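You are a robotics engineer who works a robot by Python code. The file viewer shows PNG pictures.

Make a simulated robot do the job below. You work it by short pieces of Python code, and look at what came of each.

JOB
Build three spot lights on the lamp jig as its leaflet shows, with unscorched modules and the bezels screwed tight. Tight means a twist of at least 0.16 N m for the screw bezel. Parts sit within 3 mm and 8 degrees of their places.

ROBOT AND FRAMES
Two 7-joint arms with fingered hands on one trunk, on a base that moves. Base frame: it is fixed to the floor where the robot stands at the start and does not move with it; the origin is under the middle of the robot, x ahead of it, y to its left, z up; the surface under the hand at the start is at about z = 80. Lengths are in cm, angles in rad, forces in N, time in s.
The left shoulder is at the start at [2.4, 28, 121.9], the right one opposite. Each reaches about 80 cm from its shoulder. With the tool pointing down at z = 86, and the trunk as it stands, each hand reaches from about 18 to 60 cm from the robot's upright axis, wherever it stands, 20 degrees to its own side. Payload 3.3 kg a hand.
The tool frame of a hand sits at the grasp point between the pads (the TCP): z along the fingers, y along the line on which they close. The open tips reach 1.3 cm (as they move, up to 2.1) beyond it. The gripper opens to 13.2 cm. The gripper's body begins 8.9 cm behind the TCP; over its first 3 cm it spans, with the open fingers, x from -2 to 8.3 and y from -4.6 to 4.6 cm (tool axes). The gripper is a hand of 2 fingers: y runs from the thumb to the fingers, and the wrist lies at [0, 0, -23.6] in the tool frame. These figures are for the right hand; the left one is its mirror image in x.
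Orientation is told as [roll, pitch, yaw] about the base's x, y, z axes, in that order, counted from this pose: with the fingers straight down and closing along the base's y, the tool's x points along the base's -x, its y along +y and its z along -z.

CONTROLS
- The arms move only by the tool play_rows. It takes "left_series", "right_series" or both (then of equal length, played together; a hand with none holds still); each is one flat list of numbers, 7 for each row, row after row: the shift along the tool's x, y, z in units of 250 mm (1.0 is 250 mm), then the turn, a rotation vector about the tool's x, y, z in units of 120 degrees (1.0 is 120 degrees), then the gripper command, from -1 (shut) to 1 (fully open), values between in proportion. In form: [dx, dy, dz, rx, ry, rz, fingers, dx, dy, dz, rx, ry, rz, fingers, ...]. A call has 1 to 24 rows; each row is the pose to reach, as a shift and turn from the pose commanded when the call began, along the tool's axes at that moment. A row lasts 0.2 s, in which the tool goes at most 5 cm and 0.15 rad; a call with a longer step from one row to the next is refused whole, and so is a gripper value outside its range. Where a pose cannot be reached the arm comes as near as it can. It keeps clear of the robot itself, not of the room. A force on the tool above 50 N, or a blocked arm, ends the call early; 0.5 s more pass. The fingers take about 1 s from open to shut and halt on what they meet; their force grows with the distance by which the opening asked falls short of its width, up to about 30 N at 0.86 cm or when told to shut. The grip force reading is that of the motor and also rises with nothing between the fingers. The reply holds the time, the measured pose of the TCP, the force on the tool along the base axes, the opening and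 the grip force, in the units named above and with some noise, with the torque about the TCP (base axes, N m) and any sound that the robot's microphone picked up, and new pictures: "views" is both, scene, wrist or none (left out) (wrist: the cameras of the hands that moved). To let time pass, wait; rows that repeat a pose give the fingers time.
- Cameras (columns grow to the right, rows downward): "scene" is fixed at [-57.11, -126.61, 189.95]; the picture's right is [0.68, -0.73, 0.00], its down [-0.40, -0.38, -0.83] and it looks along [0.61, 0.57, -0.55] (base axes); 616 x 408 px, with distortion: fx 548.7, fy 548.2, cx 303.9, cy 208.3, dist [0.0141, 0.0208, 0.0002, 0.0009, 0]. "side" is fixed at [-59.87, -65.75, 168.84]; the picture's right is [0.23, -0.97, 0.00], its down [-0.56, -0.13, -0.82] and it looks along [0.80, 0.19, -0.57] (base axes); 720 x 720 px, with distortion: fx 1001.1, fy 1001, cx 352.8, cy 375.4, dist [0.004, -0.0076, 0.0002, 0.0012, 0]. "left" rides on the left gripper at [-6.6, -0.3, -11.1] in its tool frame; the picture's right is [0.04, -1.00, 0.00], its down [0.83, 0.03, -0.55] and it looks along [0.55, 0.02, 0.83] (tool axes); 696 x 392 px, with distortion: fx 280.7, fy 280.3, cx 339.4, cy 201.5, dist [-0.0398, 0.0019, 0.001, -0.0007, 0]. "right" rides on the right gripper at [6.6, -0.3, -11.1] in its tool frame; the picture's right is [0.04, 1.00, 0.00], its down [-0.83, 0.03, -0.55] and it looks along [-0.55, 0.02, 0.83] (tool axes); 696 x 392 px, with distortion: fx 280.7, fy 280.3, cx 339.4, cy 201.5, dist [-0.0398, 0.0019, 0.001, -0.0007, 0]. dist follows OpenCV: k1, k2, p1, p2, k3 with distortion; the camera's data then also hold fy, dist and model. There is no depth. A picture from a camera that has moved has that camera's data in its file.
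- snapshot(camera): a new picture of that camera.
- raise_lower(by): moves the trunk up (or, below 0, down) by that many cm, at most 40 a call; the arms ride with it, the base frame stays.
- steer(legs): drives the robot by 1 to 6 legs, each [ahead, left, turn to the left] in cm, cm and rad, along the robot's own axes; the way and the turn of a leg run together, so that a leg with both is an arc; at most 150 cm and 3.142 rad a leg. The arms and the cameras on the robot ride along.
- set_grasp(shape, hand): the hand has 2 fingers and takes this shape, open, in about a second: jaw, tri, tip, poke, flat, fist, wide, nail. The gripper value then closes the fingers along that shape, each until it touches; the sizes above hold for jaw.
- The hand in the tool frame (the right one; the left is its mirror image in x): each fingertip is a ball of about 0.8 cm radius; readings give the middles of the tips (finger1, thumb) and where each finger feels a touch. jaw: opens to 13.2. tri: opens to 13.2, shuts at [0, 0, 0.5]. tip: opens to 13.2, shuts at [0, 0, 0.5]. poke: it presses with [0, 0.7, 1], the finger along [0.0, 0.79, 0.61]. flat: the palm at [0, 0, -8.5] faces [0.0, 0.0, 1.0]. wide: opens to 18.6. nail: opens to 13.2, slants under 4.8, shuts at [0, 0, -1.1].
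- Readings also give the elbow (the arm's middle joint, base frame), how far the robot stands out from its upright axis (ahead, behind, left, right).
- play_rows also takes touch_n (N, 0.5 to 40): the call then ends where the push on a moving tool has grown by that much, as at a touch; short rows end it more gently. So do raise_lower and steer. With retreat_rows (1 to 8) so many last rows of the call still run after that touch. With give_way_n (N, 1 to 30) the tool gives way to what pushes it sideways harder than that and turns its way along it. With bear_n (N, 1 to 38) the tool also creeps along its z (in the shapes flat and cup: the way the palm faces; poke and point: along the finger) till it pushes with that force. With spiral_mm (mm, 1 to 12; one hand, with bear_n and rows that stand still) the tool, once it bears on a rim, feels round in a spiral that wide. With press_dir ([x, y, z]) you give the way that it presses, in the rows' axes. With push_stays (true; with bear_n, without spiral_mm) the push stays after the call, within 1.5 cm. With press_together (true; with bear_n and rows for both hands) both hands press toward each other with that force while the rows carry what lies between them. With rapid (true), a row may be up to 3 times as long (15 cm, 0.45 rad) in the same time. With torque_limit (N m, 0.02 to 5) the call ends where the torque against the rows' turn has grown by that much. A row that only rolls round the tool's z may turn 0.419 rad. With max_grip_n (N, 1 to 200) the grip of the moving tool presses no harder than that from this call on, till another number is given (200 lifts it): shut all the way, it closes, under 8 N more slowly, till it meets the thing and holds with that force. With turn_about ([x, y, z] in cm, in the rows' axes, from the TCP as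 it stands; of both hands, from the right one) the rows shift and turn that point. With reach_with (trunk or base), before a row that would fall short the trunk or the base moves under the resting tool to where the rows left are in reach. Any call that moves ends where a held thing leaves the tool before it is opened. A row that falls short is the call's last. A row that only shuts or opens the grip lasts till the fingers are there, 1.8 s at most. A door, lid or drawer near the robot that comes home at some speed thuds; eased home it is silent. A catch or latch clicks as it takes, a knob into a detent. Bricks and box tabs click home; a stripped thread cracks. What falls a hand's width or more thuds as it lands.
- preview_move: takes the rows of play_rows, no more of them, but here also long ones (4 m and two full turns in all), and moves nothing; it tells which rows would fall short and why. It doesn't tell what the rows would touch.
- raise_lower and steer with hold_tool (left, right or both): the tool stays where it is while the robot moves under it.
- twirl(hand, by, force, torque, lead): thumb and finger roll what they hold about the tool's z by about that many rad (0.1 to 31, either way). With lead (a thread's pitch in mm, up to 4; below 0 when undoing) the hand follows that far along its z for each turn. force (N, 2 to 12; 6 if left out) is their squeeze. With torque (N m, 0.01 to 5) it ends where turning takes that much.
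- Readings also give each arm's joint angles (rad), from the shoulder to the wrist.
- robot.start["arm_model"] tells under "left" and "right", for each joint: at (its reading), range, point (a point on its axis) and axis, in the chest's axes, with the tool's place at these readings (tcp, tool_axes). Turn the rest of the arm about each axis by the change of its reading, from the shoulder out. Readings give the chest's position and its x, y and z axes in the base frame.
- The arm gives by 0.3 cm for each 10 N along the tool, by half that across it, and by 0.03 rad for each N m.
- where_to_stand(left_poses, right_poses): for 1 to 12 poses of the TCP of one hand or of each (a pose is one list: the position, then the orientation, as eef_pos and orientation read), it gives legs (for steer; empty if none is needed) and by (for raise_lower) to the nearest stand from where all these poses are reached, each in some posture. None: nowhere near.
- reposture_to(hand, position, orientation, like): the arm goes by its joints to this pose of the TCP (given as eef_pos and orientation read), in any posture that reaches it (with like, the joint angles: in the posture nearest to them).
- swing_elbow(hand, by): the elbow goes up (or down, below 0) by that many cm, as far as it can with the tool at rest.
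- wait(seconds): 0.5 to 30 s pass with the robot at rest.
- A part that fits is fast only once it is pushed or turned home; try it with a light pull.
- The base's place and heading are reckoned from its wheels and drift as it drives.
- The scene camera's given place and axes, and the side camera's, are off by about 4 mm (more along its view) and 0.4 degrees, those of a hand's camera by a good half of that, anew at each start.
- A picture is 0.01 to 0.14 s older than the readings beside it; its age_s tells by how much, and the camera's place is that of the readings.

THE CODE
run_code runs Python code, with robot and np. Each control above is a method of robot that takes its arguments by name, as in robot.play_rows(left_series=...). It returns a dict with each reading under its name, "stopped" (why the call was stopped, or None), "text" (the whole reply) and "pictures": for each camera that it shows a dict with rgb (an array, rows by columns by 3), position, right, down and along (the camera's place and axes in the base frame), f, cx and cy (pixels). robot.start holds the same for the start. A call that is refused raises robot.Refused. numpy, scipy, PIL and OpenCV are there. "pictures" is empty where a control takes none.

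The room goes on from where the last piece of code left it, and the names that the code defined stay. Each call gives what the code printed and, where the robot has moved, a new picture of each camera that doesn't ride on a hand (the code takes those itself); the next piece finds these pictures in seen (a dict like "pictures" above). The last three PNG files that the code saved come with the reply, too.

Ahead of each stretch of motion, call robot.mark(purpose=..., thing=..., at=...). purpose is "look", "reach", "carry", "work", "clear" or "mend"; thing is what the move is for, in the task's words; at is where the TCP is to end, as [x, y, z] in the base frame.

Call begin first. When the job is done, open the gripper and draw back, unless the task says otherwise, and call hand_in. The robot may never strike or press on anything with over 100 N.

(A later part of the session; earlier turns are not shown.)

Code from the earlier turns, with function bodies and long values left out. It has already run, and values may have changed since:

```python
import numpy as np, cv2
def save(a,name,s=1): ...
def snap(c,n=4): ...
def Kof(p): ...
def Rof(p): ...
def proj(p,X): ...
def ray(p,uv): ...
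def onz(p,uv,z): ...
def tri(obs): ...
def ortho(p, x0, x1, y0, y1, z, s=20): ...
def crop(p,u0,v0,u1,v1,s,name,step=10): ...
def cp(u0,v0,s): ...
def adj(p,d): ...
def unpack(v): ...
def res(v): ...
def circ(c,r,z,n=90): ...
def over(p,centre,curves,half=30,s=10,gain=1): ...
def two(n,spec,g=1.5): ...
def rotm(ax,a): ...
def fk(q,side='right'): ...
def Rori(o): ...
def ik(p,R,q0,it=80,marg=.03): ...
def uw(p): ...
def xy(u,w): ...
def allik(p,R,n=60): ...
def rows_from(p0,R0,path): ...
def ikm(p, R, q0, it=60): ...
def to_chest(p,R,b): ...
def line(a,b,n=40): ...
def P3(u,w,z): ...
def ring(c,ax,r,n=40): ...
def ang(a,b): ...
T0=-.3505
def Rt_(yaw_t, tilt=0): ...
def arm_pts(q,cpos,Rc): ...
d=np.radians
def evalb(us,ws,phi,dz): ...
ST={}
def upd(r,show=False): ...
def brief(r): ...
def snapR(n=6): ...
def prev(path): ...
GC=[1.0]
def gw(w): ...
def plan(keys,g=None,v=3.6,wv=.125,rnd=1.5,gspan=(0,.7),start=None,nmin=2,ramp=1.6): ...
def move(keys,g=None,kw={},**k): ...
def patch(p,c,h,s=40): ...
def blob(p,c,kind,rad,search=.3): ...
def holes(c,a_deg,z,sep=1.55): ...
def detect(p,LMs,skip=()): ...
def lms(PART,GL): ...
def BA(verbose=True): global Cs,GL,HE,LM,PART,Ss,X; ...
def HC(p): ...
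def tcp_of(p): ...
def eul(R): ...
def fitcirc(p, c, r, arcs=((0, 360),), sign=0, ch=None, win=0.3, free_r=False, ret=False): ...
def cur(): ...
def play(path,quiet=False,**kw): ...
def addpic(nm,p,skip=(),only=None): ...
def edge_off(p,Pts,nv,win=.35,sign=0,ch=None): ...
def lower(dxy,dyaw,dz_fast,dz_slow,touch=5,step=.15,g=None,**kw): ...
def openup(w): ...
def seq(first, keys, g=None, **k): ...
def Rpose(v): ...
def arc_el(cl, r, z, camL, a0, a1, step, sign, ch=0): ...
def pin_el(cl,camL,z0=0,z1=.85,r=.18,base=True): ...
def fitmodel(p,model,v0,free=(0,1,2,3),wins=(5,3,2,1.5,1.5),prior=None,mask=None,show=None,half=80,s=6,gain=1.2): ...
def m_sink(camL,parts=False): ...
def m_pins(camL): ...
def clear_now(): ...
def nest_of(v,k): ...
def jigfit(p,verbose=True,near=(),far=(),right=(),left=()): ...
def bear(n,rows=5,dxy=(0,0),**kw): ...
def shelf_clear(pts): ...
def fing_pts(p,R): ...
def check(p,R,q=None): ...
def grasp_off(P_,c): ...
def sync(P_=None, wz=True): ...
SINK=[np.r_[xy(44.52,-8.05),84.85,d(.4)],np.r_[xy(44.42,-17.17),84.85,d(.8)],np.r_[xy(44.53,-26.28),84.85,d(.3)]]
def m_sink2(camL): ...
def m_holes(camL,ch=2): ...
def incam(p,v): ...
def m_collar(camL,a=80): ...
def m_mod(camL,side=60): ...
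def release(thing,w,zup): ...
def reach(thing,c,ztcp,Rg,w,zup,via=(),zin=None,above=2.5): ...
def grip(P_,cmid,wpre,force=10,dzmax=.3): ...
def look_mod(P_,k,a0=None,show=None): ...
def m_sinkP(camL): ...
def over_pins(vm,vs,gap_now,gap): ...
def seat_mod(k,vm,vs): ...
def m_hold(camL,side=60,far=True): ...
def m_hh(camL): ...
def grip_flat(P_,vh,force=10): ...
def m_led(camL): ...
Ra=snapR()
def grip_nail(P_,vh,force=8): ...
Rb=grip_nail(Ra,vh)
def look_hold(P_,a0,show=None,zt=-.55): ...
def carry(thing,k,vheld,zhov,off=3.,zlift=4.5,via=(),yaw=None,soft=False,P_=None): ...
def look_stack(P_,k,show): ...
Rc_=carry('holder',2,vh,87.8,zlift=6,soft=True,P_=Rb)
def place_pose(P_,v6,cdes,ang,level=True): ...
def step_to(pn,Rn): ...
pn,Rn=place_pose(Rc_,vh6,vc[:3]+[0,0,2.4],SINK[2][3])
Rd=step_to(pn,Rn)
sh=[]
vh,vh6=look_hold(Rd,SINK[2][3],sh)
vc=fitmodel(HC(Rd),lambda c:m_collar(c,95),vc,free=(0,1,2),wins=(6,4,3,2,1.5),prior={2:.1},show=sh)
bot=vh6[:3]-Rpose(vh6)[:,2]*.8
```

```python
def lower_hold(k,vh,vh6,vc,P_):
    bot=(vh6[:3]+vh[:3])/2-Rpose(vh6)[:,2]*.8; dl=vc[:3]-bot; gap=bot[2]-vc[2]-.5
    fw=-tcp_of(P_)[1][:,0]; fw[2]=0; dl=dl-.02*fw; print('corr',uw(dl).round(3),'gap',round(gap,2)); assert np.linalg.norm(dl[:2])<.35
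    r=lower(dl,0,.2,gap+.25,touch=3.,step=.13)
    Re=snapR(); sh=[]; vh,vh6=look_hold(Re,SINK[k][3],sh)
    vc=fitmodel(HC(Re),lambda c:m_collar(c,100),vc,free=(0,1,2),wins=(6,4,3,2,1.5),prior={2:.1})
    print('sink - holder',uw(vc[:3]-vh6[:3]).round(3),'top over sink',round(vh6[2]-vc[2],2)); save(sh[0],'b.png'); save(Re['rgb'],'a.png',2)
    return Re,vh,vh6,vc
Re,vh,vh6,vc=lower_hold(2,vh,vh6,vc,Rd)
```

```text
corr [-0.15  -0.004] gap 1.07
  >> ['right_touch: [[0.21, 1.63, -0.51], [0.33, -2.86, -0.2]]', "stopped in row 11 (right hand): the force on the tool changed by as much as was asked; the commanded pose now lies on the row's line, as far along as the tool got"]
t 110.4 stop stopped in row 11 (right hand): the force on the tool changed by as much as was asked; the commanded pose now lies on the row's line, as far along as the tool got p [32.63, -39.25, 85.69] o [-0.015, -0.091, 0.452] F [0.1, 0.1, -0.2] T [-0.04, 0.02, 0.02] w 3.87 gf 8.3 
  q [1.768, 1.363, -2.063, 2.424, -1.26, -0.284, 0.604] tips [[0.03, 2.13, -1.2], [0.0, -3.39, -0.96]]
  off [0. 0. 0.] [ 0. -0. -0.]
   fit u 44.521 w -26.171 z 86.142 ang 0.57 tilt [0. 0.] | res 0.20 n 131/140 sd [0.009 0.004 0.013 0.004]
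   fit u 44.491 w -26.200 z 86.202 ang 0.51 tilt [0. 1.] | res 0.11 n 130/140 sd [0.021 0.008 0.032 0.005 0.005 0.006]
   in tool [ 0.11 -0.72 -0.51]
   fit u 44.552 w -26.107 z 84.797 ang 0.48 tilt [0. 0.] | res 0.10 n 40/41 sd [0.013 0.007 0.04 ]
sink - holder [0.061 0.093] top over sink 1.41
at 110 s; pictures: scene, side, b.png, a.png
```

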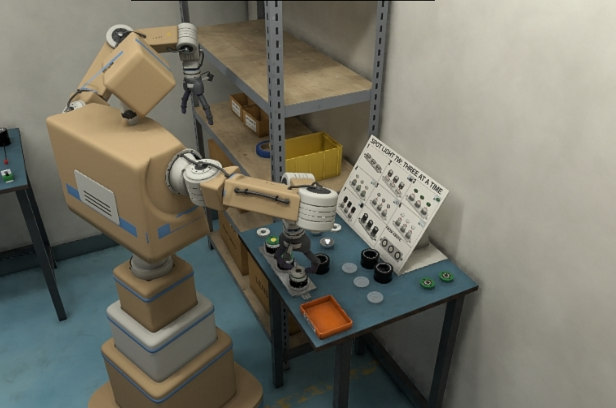

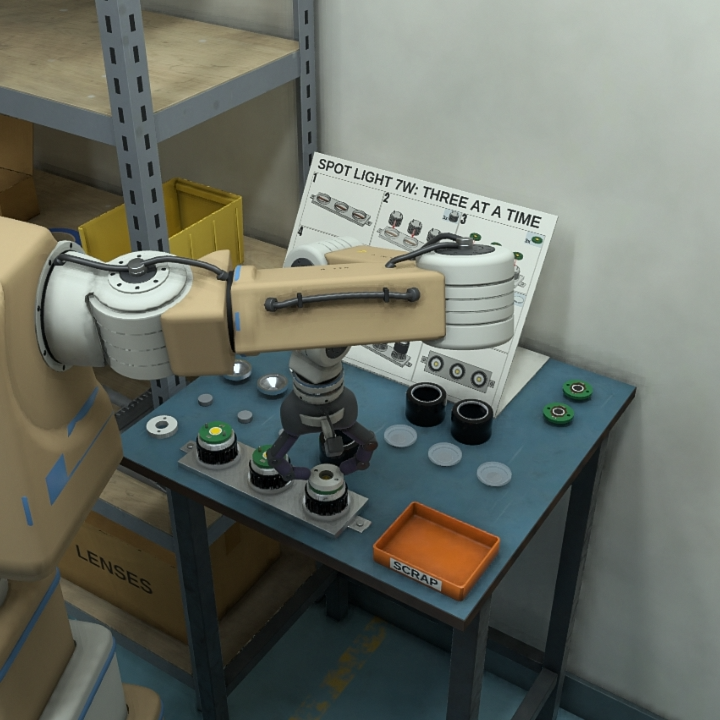

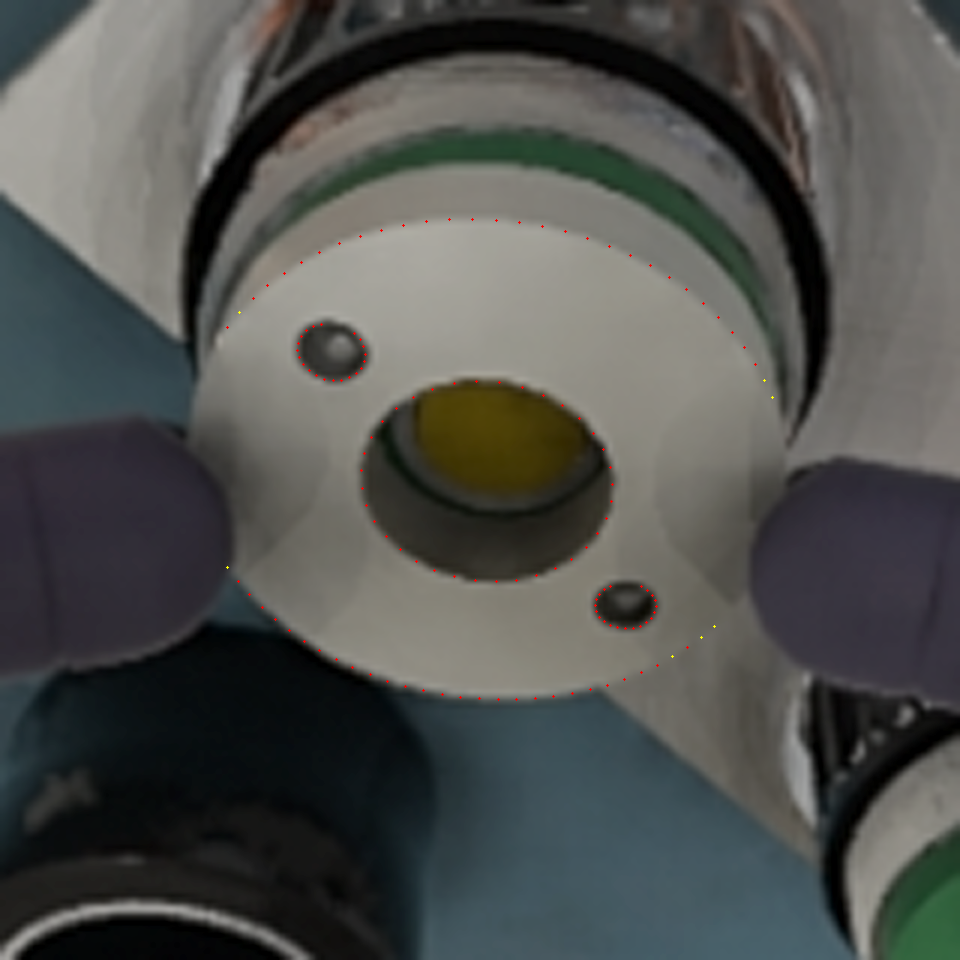

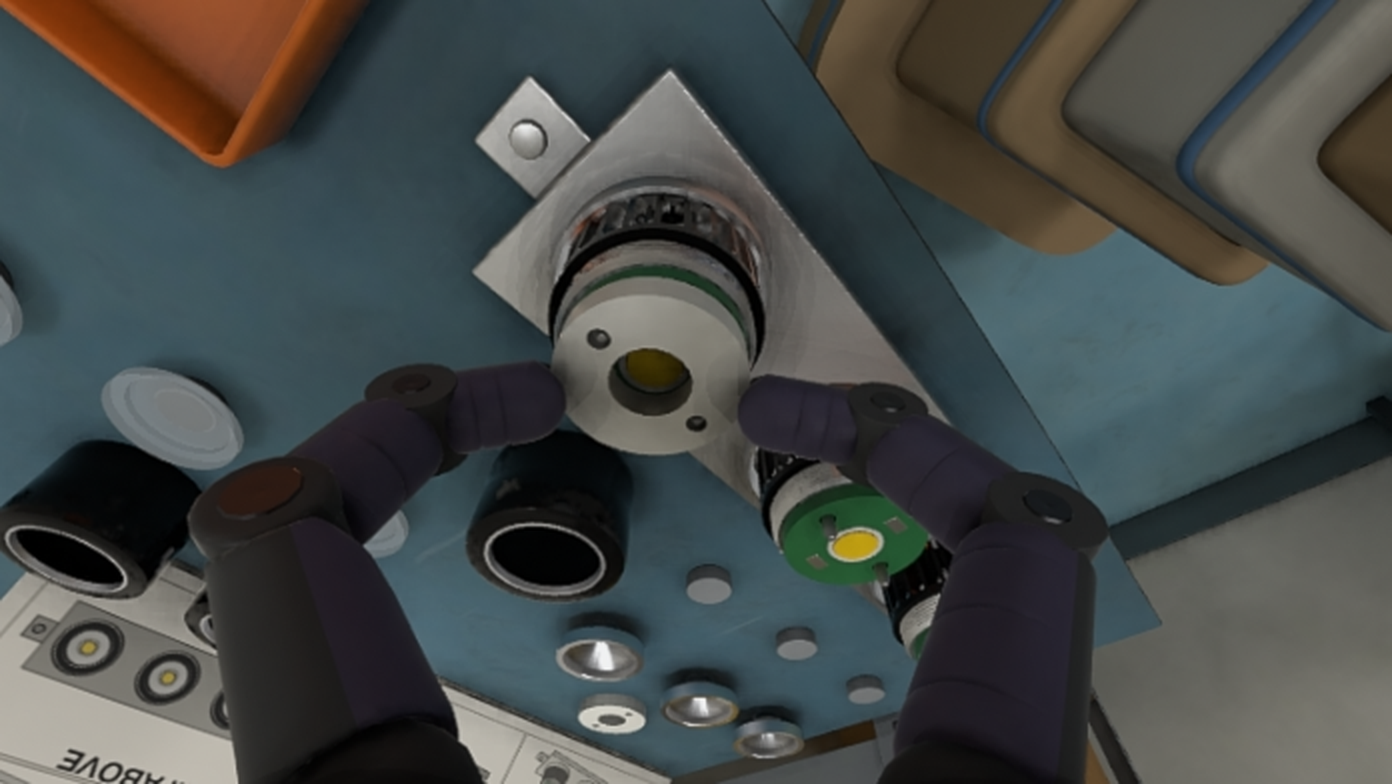

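```python
def reach(thing,c,ztcp,Rg,w,zup,via=(),zin=None,above=2.5,tipz=.46):
    p0,R0_=cur(); tg=np.r_[c[:2],ztcp]; tg[:2]-=Rg[:2,2]*tipz
    robot.mark(purpose='reach',thing=thing,at=[float(v) for v in tg])
    zin=zup-1 if zin is None else zin
    hv=tg[:2]-(via[-1][0] if via else p0)[:2]; hv=hv/np.linalg.norm(hv)
    path=plan([((p0[0],p0[1],zup),R0_)]+list(via)+[(np.r_[tg[:2]-hv*.7,zin],Rg),(tg+[0,0,above],Rg),(tg,Rg)],gw(w),rnd=1.,v=3.2,gspan=(.3,.7))
    t=prev(path)
    if not t.startswith('every'): raise Exception(t)
    r=play(path); print('clear',clear_now())
    if r['stopped']: raise Exception(r['stopped'])
    return snapR()
c=xy(68.62,-5.15); Rg=Rt_(d(50),d(8)); print(check(np.r_[c,80.2],Rg),check(np.r_[SINK[1][:2],87],Rt_(d(-38),d(8))),check(np.r_[SINK[1][:2],87],Rt_(d(-38),d(13))))
release('holder',6.0,88.8)
Ra=reach('holder',c,81.4,Rg,5.0,89.2,zin=86,above=1.5,tipz=-.8); sh=[]
vh=fitmodel(HC(Ra),m_hold,np.r_[c,80.8,d(88.8)],wins=(7,5,3,2,1.5),show=sh); save(Ra['rgb'],'a.png',2)
print(grasp_off(Ra,vh[:3]))
```

```text
{'m': 0.39, 'arm': 11.6, 'fing': 9.2, 'j7': 0.15} {'m': 0.13, 'arm': 19.6, 'fing': 20.2, 'j7': 2.66} {'m': 0.1, 'arm': 18.7, 'fing': 20.0, 'j7': 2.82}
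  >> ['right_mean force: [0.3, 0.12, 0.26]']
t 111.7 stop None p [32.46, -39.16, 85.51] o [-0.015, -0.091, 0.452] F [-0.3, 0.9, -0.7] T [0.0, 0.0, 0.0] w 6.18 gf 0.1 
  q [1.765, 1.367, -2.065, 2.426, -1.258, -0.288, 0.604] tips [[0.02, 3.82, -0.27], [-0.07, -3.84, -0.21]]
  off [-0.17  0.09 -0.18] [ 0. -0. -0.]
t 115.6 stop None p [62.83, -28.4, 81.87] o [-0.006, -0.143, 0.523] F [-0.4, 0.3, 0.3] T [0.02, 0.02, 0.02] w 5.0 gf 0.0 
  q [1.546, 0.323, -2.054, 0.794, -1.019, 0.288, 0.113] tips [[0.01, 3.24, -0.99], [-0.01, -3.28, -1.01]]
  off [ 0.05 -0.06  0.47] [-0.006 -0.003  0.001]
clear 12.1
   fit u 68.528 w -5.012 z 80.764 ang 88.66 tilt [0. 0.] | res 0.10 n 140/140 sd [0.008 0.006 0.014 0.004]
[0.12241148 0.04025096 0.54001264]
at 116 s; pictures: scene, side, a.png
```

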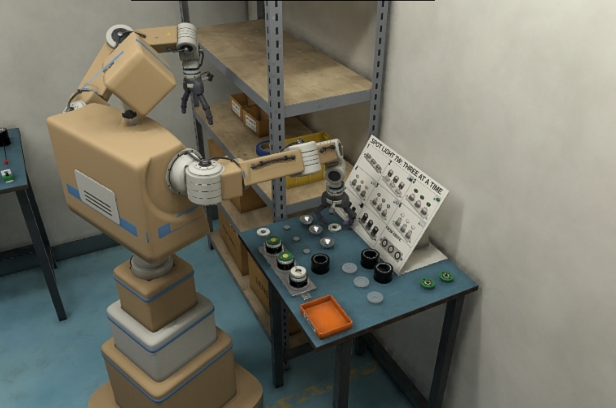

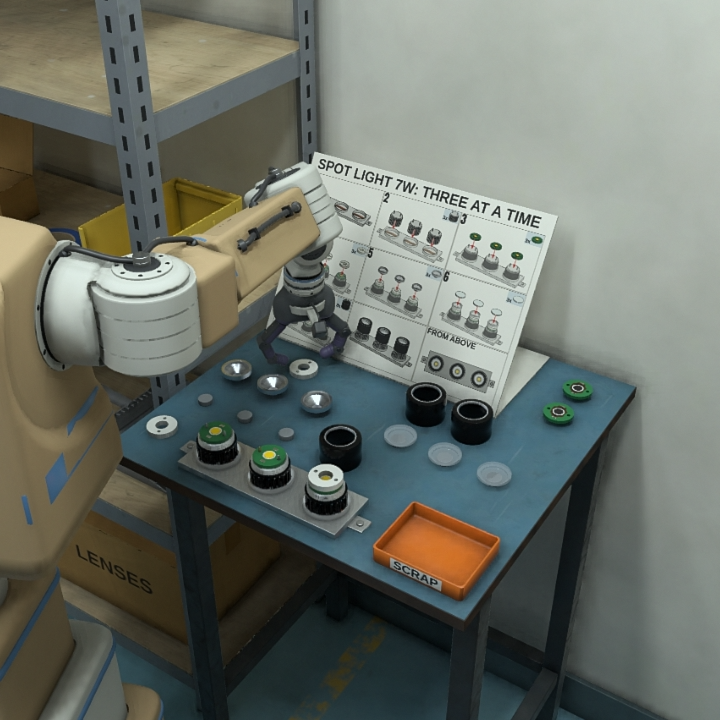

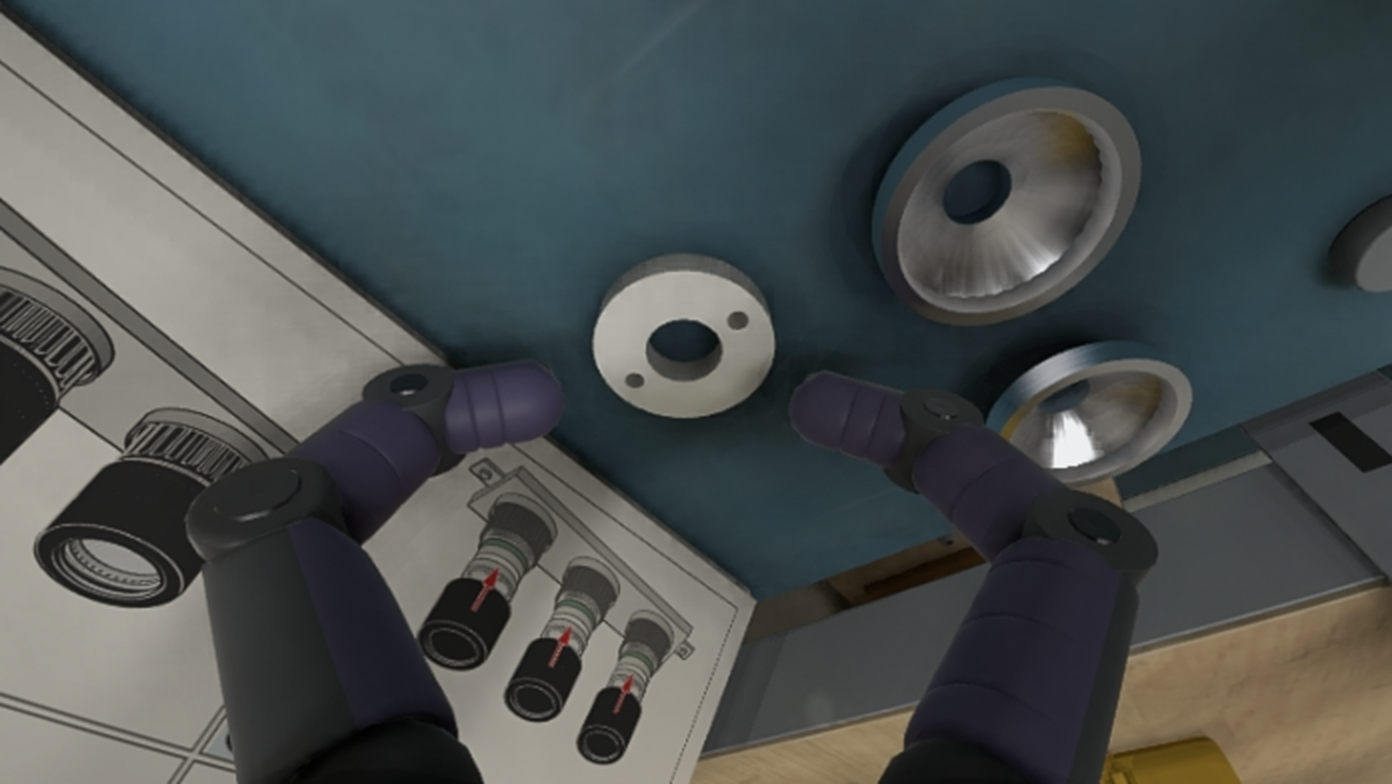

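```python
def grip_nail(P_,vh,force=8):
    tp,tR=tcp_of(P_); tipz=np.mean([t[2] for t in ST['right_fingertips']])
    dl=vh[:3]-(tp+tR[:,2]*(tipz+.55)); print('offset',(tR.T@dl).round(2)); assert np.linalg.norm(dl[:2])<.6
    dz=-dl[2]+.8-.42
    r=lower(dl,0,max(.05,dz-.35),.75,touch=2.5,step=.15)
    p0,Rg=cur(); dn=[float(v) for v in Rg.T@np.array([0,0,-1.])]
    r=play([(p0,Rg,-1)]*2,max_grip_n=force,bear_n=3,press_dir=dn); return snapR()
Rb=grip_nail(Ra,vh); sh=[]
vh,vh6=look_hold(Rb,vh[3],sh,zt=-.75); save(sh[0],'c.png')
if 3.5<ST['right_grip_width']<4.3:
    Rc_=carry('holder',1,vh,87.8,zlift=6,soft=True,P_=Rb); sh=[]
    vh,vh6=look_hold(Rc_,SINK[1][3],sh,zt=-.75); vc,vl=look_stack(Rc_,1,sh)
    save(np.hstack(sh),'b.png'); save(Rc_['rgb'],'a.png',2)
```

```text
offset [0.12 0.04 1.45]
  >> ['right_touch: [[0.52, 3.03, -0.09], -]', "stopped in row 9 (right hand): the force on the tool changed by as much as was asked; the commanded pose now lies on the row's line, as far along as the tool got"]
t 117.9 stop stopped in row 9 (right hand): the force on the tool changed by as much as was asked; the commanded pose now lies on the row's line, as far along as the tool got p [62.86, -28.23, 79.98] o [-0.004, -0.143, 0.523] F [-1.1, 1.5, 0.2] T [0.01, 0.02, -0.01] w 5.0 gf 0.1 
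  q [1.497, 0.278, -2.079, 0.7, -0.984, 0.319, 0.094] tips [[0.01, 3.38, -0.92], [-0.08, -3.43, -0.97]]
  off [0. 0. 0.] [-0. -0. -0.]
  >> ['right_mean force: [0.17, 0.02, 2.56]', 'right_touch: [[0.0, 2.24, -1.02], [0.14, -2.06, -0.86]]']
t 119.6 stop None p [62.83, -28.29, 79.76] o [-0.006, -0.143, 0.523] F [0.1, -0.6, 2.7] T [0.0, -0.02, -0.01] w 3.91 gf 8.0 
  q [1.496, 0.278, -2.077, 0.702, -0.983, 0.316, 0.094] tips [[-0.06, 2.85, -1.01], [-0.02, -2.71, -1.17]]
  off [0. 0. 0.] [-0.002 -0.    -0.   ]
   fit u 68.538 w -5.020 z 80.792 ang 87.79 tilt [0. 0.] | res 0.10 n 136/140 sd [0.008 0.005 0.011 0.004]
   fit u 68.528 w -5.034 z 80.814 ang 87.94 tilt [-0.2  0.2] | res 0.10 n 136/140 sd [0.016 0.011 0.024 0.005 0.004 0.004]
   in tool [ 0.08  0.01 -0.96]
  >> ['right_touch: [[0.12, 2.27, -0.58], [0.29, -2.09, -0.39]]']
t 124.6 stop None p [37.51, -34.07, 86.84] o [0.001, -0.146, -0.995] F [-0.5, -0.1, 0.2] T [0.04, -0.01, 0.0] w 3.77 gf 7.9 
  q [1.822, 0.85, -2.096, 2.334, -1.326, -0.222, 2.485] tips [[0.05, 2.72, -1.1], [-0.02, -2.59, -1.2]]
  off [-0.03  0.   -0.04] [ 0.005 -0.003  0.004]
   fit u 46.880 w -18.978 z 87.262 ang -2.42 tilt [0. 0.] | res 0.37 n 81/140 sd [0.009 0.011 0.017 0.004]
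   fit u 46.684 w -18.857 z 87.545 ang 0.69 tilt [ 3.7 -0.5] | res 0.11 n 136/140 sd [0.013 0.018 0.027 0.005 0.005 0.004]
   in tool [ 0.13 -0.   -0.68]
   fit u 44.357 w -17.253 z 84.790 ang 0.60 tilt [0. 0.] | res 0.10 n 46/51 sd [0.004 0.004 0.023]
   fit u 44.356 w -17.285 z 84.682 ang 0.60 tilt [0. 0.] | res 0.12 n 44/63 sd [0.008 0.011 0.03 ]
at 125 s; pictures: scene, side, c.png, b.png, a.png
```

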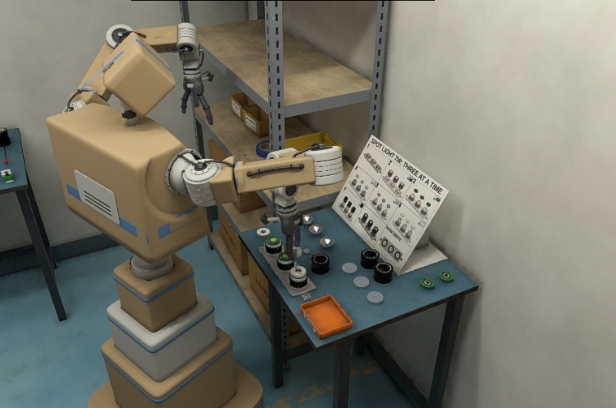

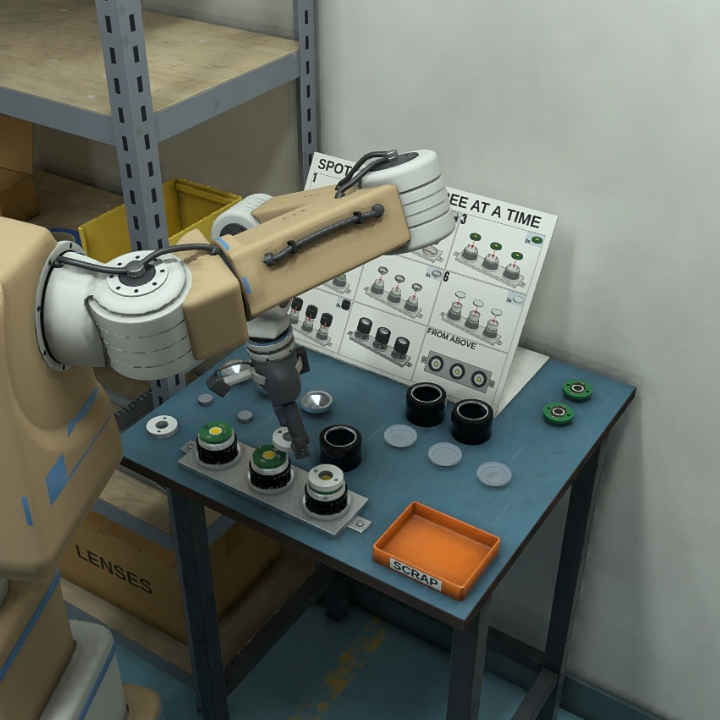

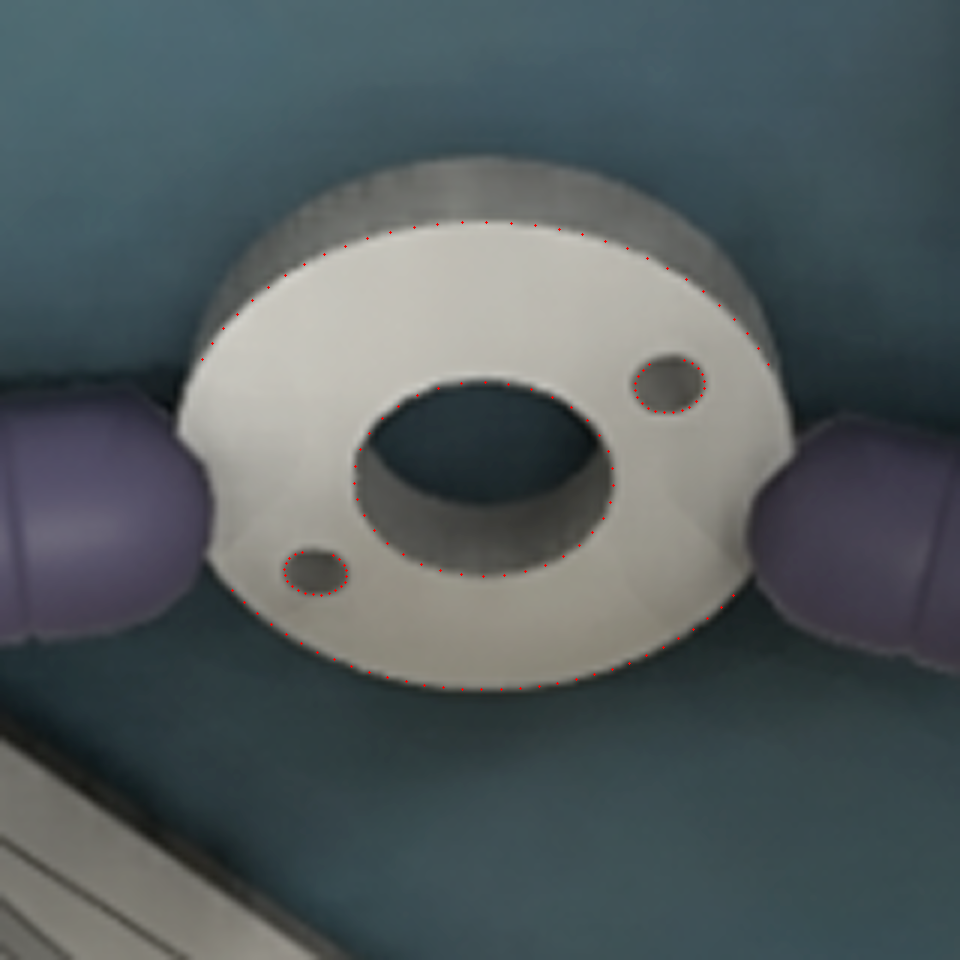

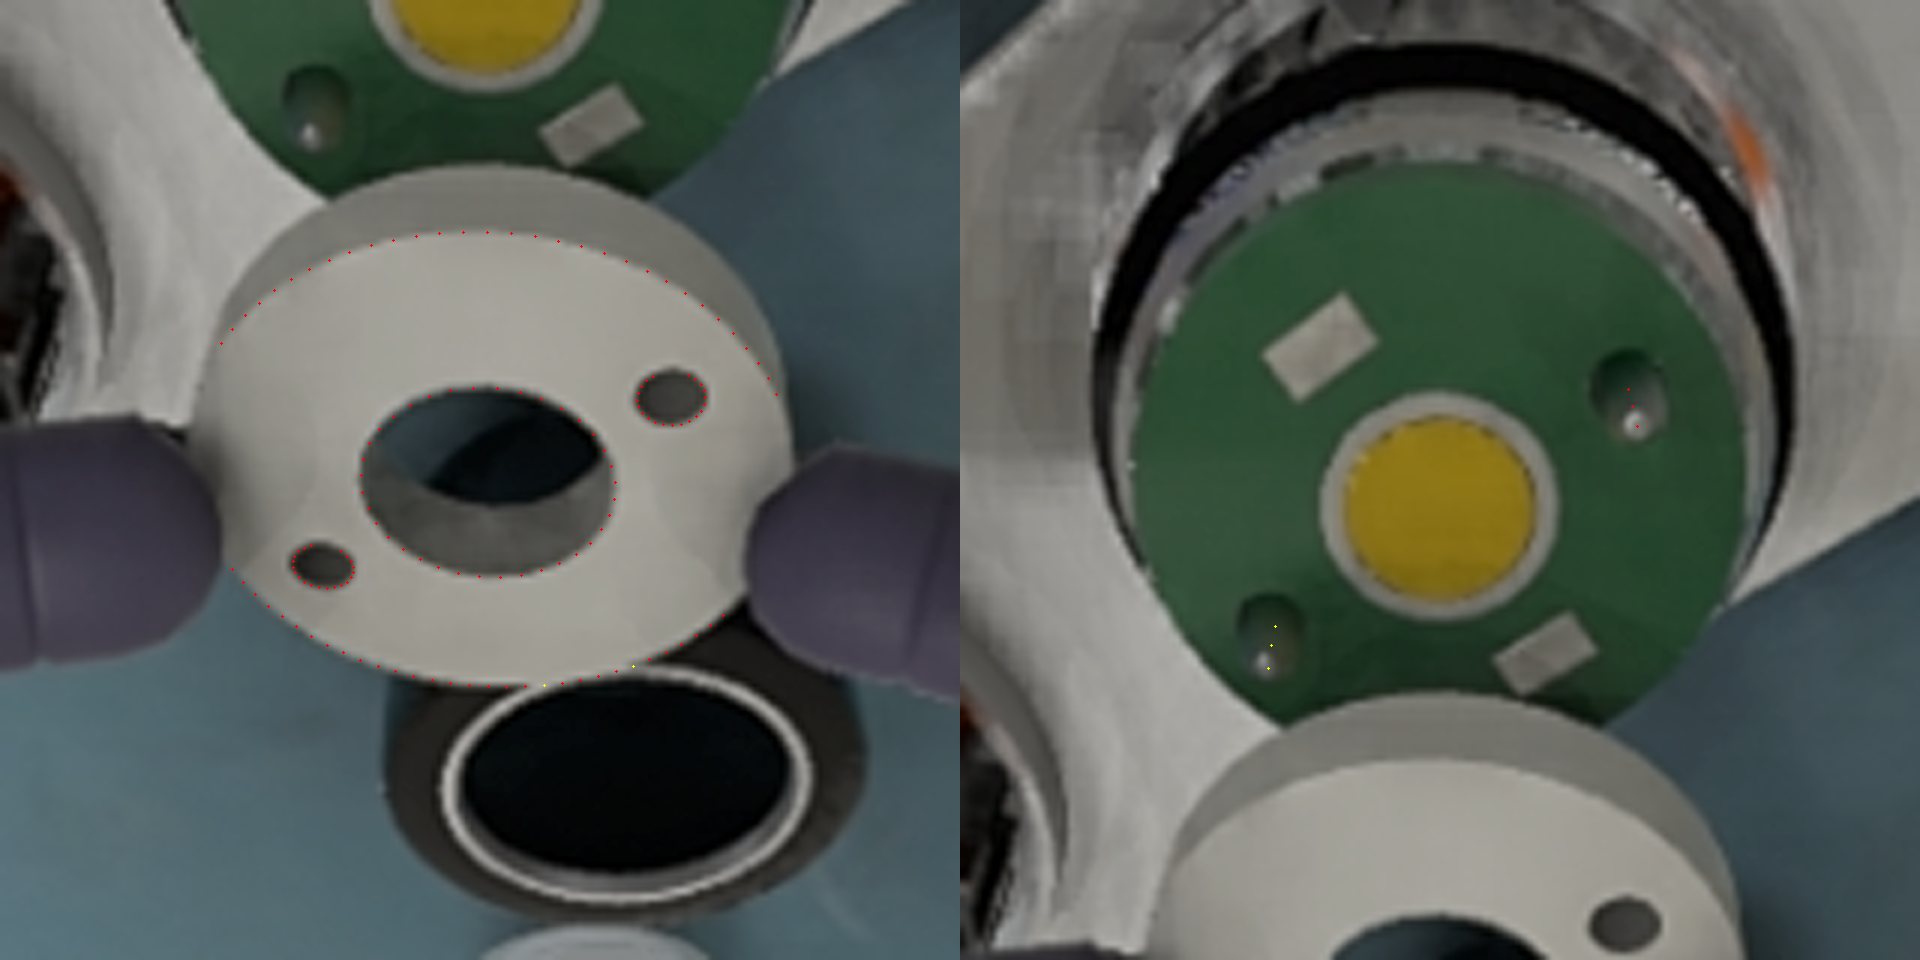

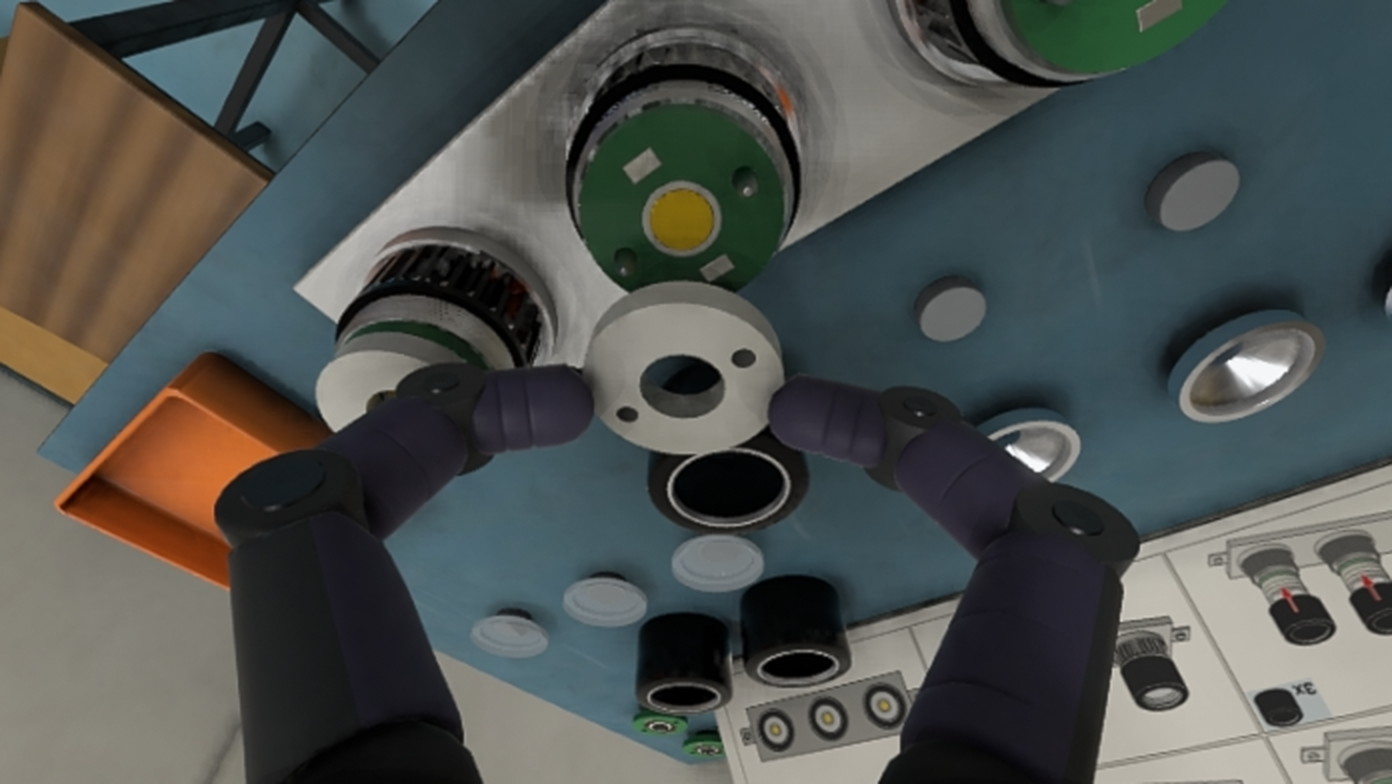

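```python
def hover_hold(k,P_,vh6,vc,zt=-.65):
    pn,Rn=place_pose(P_,vh6,vc[:3]+[0,0,2.4],SINK[k][3])
    t=prev([(pn,Rn,0),(pn-[0,0,1.3],Rn,0)]); assert t.startswith('every'),t
    Rd=step_to(pn,Rn); sh=[]
    vh,vh6=look_hold(Rd,SINK[k][3],sh,zt=zt)
    vc=fitmodel(HC(Rd),lambda c:m_collar(c,95),vc,free=(0,1,2),wins=(6,4,3,2,1.5),prior={2:.1},show=sh)
    save(np.hstack(sh),'c.png'); return Rd,vh,vh6,vc
Rd,vh,vh6,vc=hover_hold(1,Rc_,vh6,vc)
if np.degrees(np.linalg.norm(vh6[4:]))<2 and abs(np.degrees(vh6[3]-SINK[1][3]))<1:
    Re,vh,vh6,vc=lower_hold(1,vh,vh6,vc,Rd)
```

```text
>> ['right_touch: [[0.23, 2.29, -0.34], [0.3, -2.01, -0.48]]']
t 125.9 stop None p [35.78, -31.7, 86.35] o [-0.057, -0.173, -0.99] F [0.8, 0.2, 0.1] T [-0.02, 0.02, 0.03] w 3.74 gf 7.4 
  q [1.84, 0.646, -2.178, 2.356, -1.288, -0.199, 2.688] tips [[0.01, 2.77, -1.11], [-0.02, -2.59, -1.2]]
  off [-0.1   0.11 -0.19] [0.004 0.003 0.001]
   fit u 44.302 w -17.034 z 87.179 ang 2.19 tilt [0. 0.] | res 0.34 n 67/140 sd [0.01  0.014 0.019 0.003]
   fit u 44.433 w -17.125 z 86.996 ang 0.04 tilt [-3.2  3.9] | res 0.10 n 135/140 sd [0.012 0.019 0.027 0.005 0.005 0.004]
   in tool [ 0.14  0.09 -0.54]
   fit u 44.379 w -17.250 z 84.775 ang 0.60 tilt [0. 0.] | res 0.09 n 41/43 sd [0.008 0.012 0.036]
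at 126 s; pictures: scene, side, c.png
```

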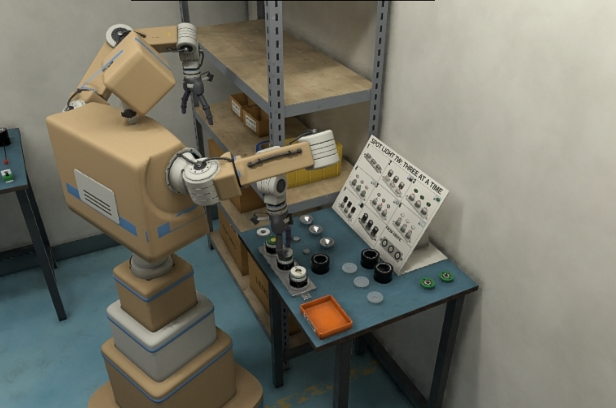

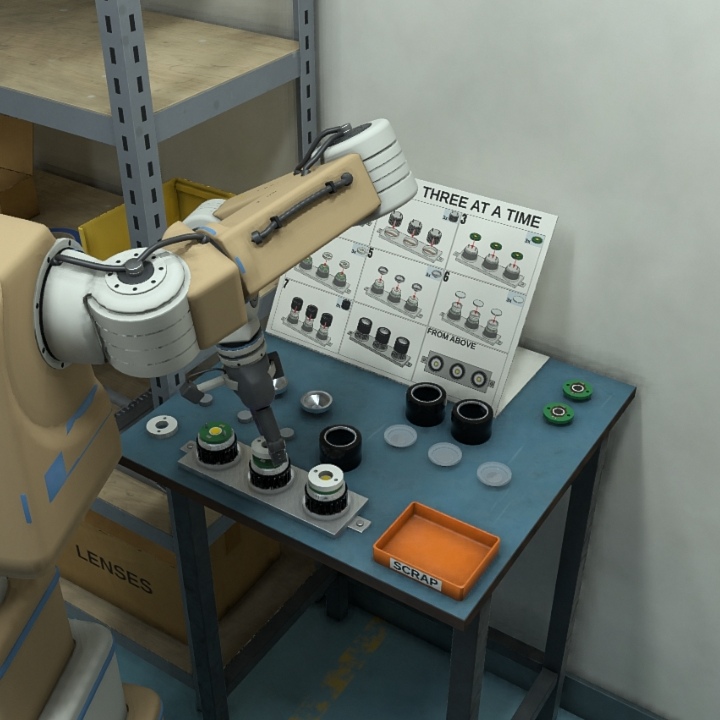

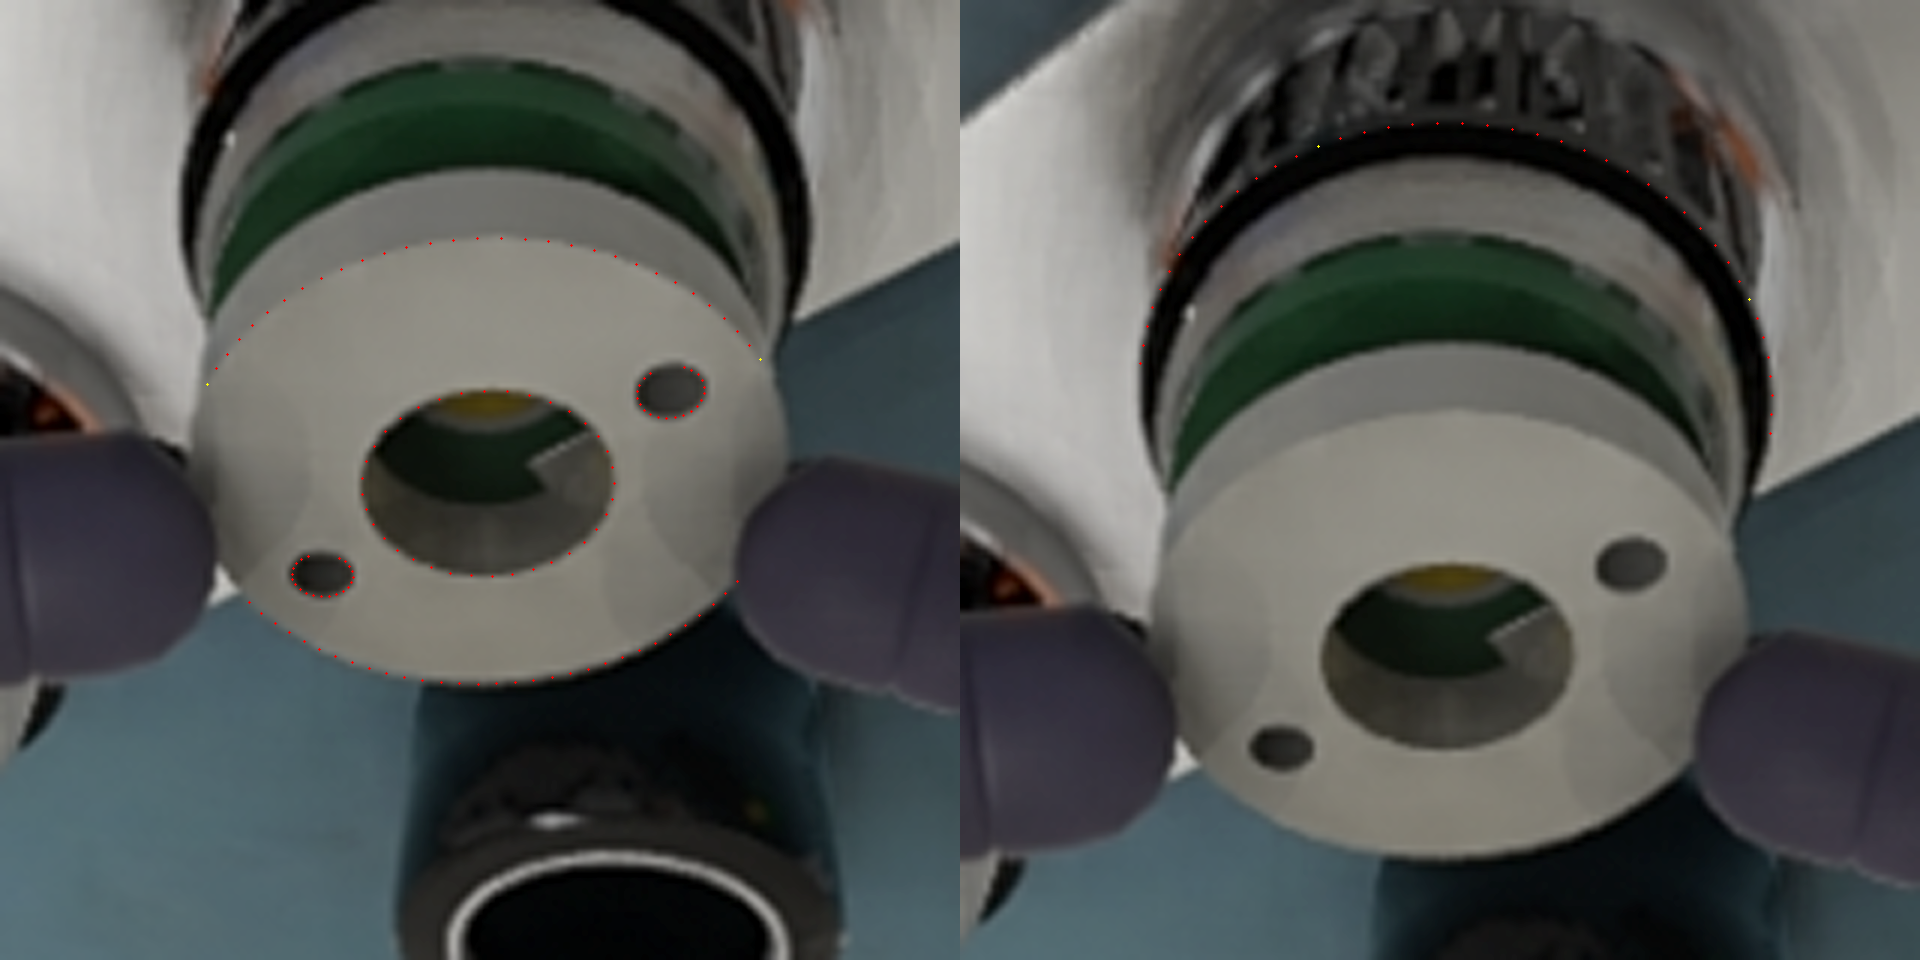

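```python
def hover_hold(k,P_,vh6,vc,zt=-.55,h=2.4):
    pn,Rn=place_pose(P_,vh6,vc[:3]+[0,0,h],SINK[k][3])
    t=prev([(pn,Rn,0),(pn-[0,0,1.3],Rn,0)]); assert t.startswith('every'),t
    Rd=step_to(pn,Rn); sh=[]
    vh,vh6=look_hold(Rd,SINK[k][3],sh,zt=zt)
    vc=fitmodel(HC(Rd),lambda c:m_collar(c,95),vc,free=(0,1,2),wins=(6,4,3,2,1.5),prior={2:.1},show=sh)
    save(np.hstack(sh),'c.png'); return Rd,vh,vh6,vc
Rd,vh,vh6,vc=hover_hold(1,Rd,vh6,vc,h=2.25)
if np.degrees(np.linalg.norm(vh6[4:]))<2 and abs(np.degrees(vh6[3]-SINK[1][3]))<1:
    Re,vh,vh6,vc=lower_hold(1,vh,vh6,vc,Rd)
```

```text
>> ['right_touch: [[0.19, 2.34, -0.33], [0.28, -2.03, -0.38]]']
t 126.8 stop None p [35.97, -31.81, 86.48] o [0.024, -0.202, -0.996] F [0.1, -1.6, 0.7] T [-0.03, -0.01, 0.02] w 3.74 gf 8.2 
  q [1.833, 0.668, -2.192, 2.44, -1.295, -0.328, 2.751] tips [[0.01, 2.77, -1.11], [-0.02, -2.59, -1.2]]
  off [ 0.14  0.08 -0.08] [-0.002 -0.005  0.002]
   fit u 44.458 w -17.347 z 86.958 ang 0.90 tilt [0. 0.] | res 0.11 n 135/140 sd [0.007 0.008 0.012 0.004]
   fit u 44.467 w -17.351 z 86.948 ang 0.70 tilt [-0.3  0.1] | res 0.11 n 136/140 sd [0.015 0.019 0.027 0.005 0.005 0.004]
   in tool [ 0.15  0.09 -0.55]
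   fit u 44.434 w -17.331 z 84.739 ang 0.60 tilt [0. 0.] | res 0.09 n 41/43 sd [0.01  0.012 0.036]
corr [-0.044  0.033] gap 0.91
  >> ['right_touch: [[0.32, 2.35, -0.34], [0.32, -1.95, -0.49]]', "stopped in row 8 (right hand): the force on the tool changed by as much as was asked; the commanded pose now lies on the row's line, as far along as the tool got"]
t 129.0 stop stopped in row 8 (right hand): the force on the tool changed by as much as was asked; the commanded pose now lies on the row's line, as far along as the tool got p [35.86, -31.91, 85.55] o [0.027, -0.201, -0.998] F [0.2, 1.2, 1.0] T [0.02, -0.03, -0.03] w 3.74 gf 8.3 
  q [1.801, 0.668, -2.199, 2.421, -1.288, -0.36, 2.737] tips [[0.04, 2.66, -1.12], [-0.02, -2.59, -1.2]]
  off [0. 0. 0.] [-0.  0.  0.]
   fit u 44.454 w -17.301 z 86.142 ang 0.58 tilt [0. 0.] | res 0.11 n 135/140 sd [0.007 0.008 0.012 0.004]
   fit u 44.448 w -17.298 z 86.150 ang 0.50 tilt [-0.1  0.2] | res 0.10 n 135/140 sd [0.015 0.019 0.027 0.005 0.004 0.004]
   in tool [ 0.13  0.07 -0.54]
   fit u 44.444 w -17.258 z 84.819 ang 0.60 tilt [0. 0.] | res 0.10 n 37/41 sd [0.01  0.013 0.036]
sink - holder [-0.005  0.04 ] top over sink 1.33
at 129 s; pictures: scene, side, c.png, b.png, a.png
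```

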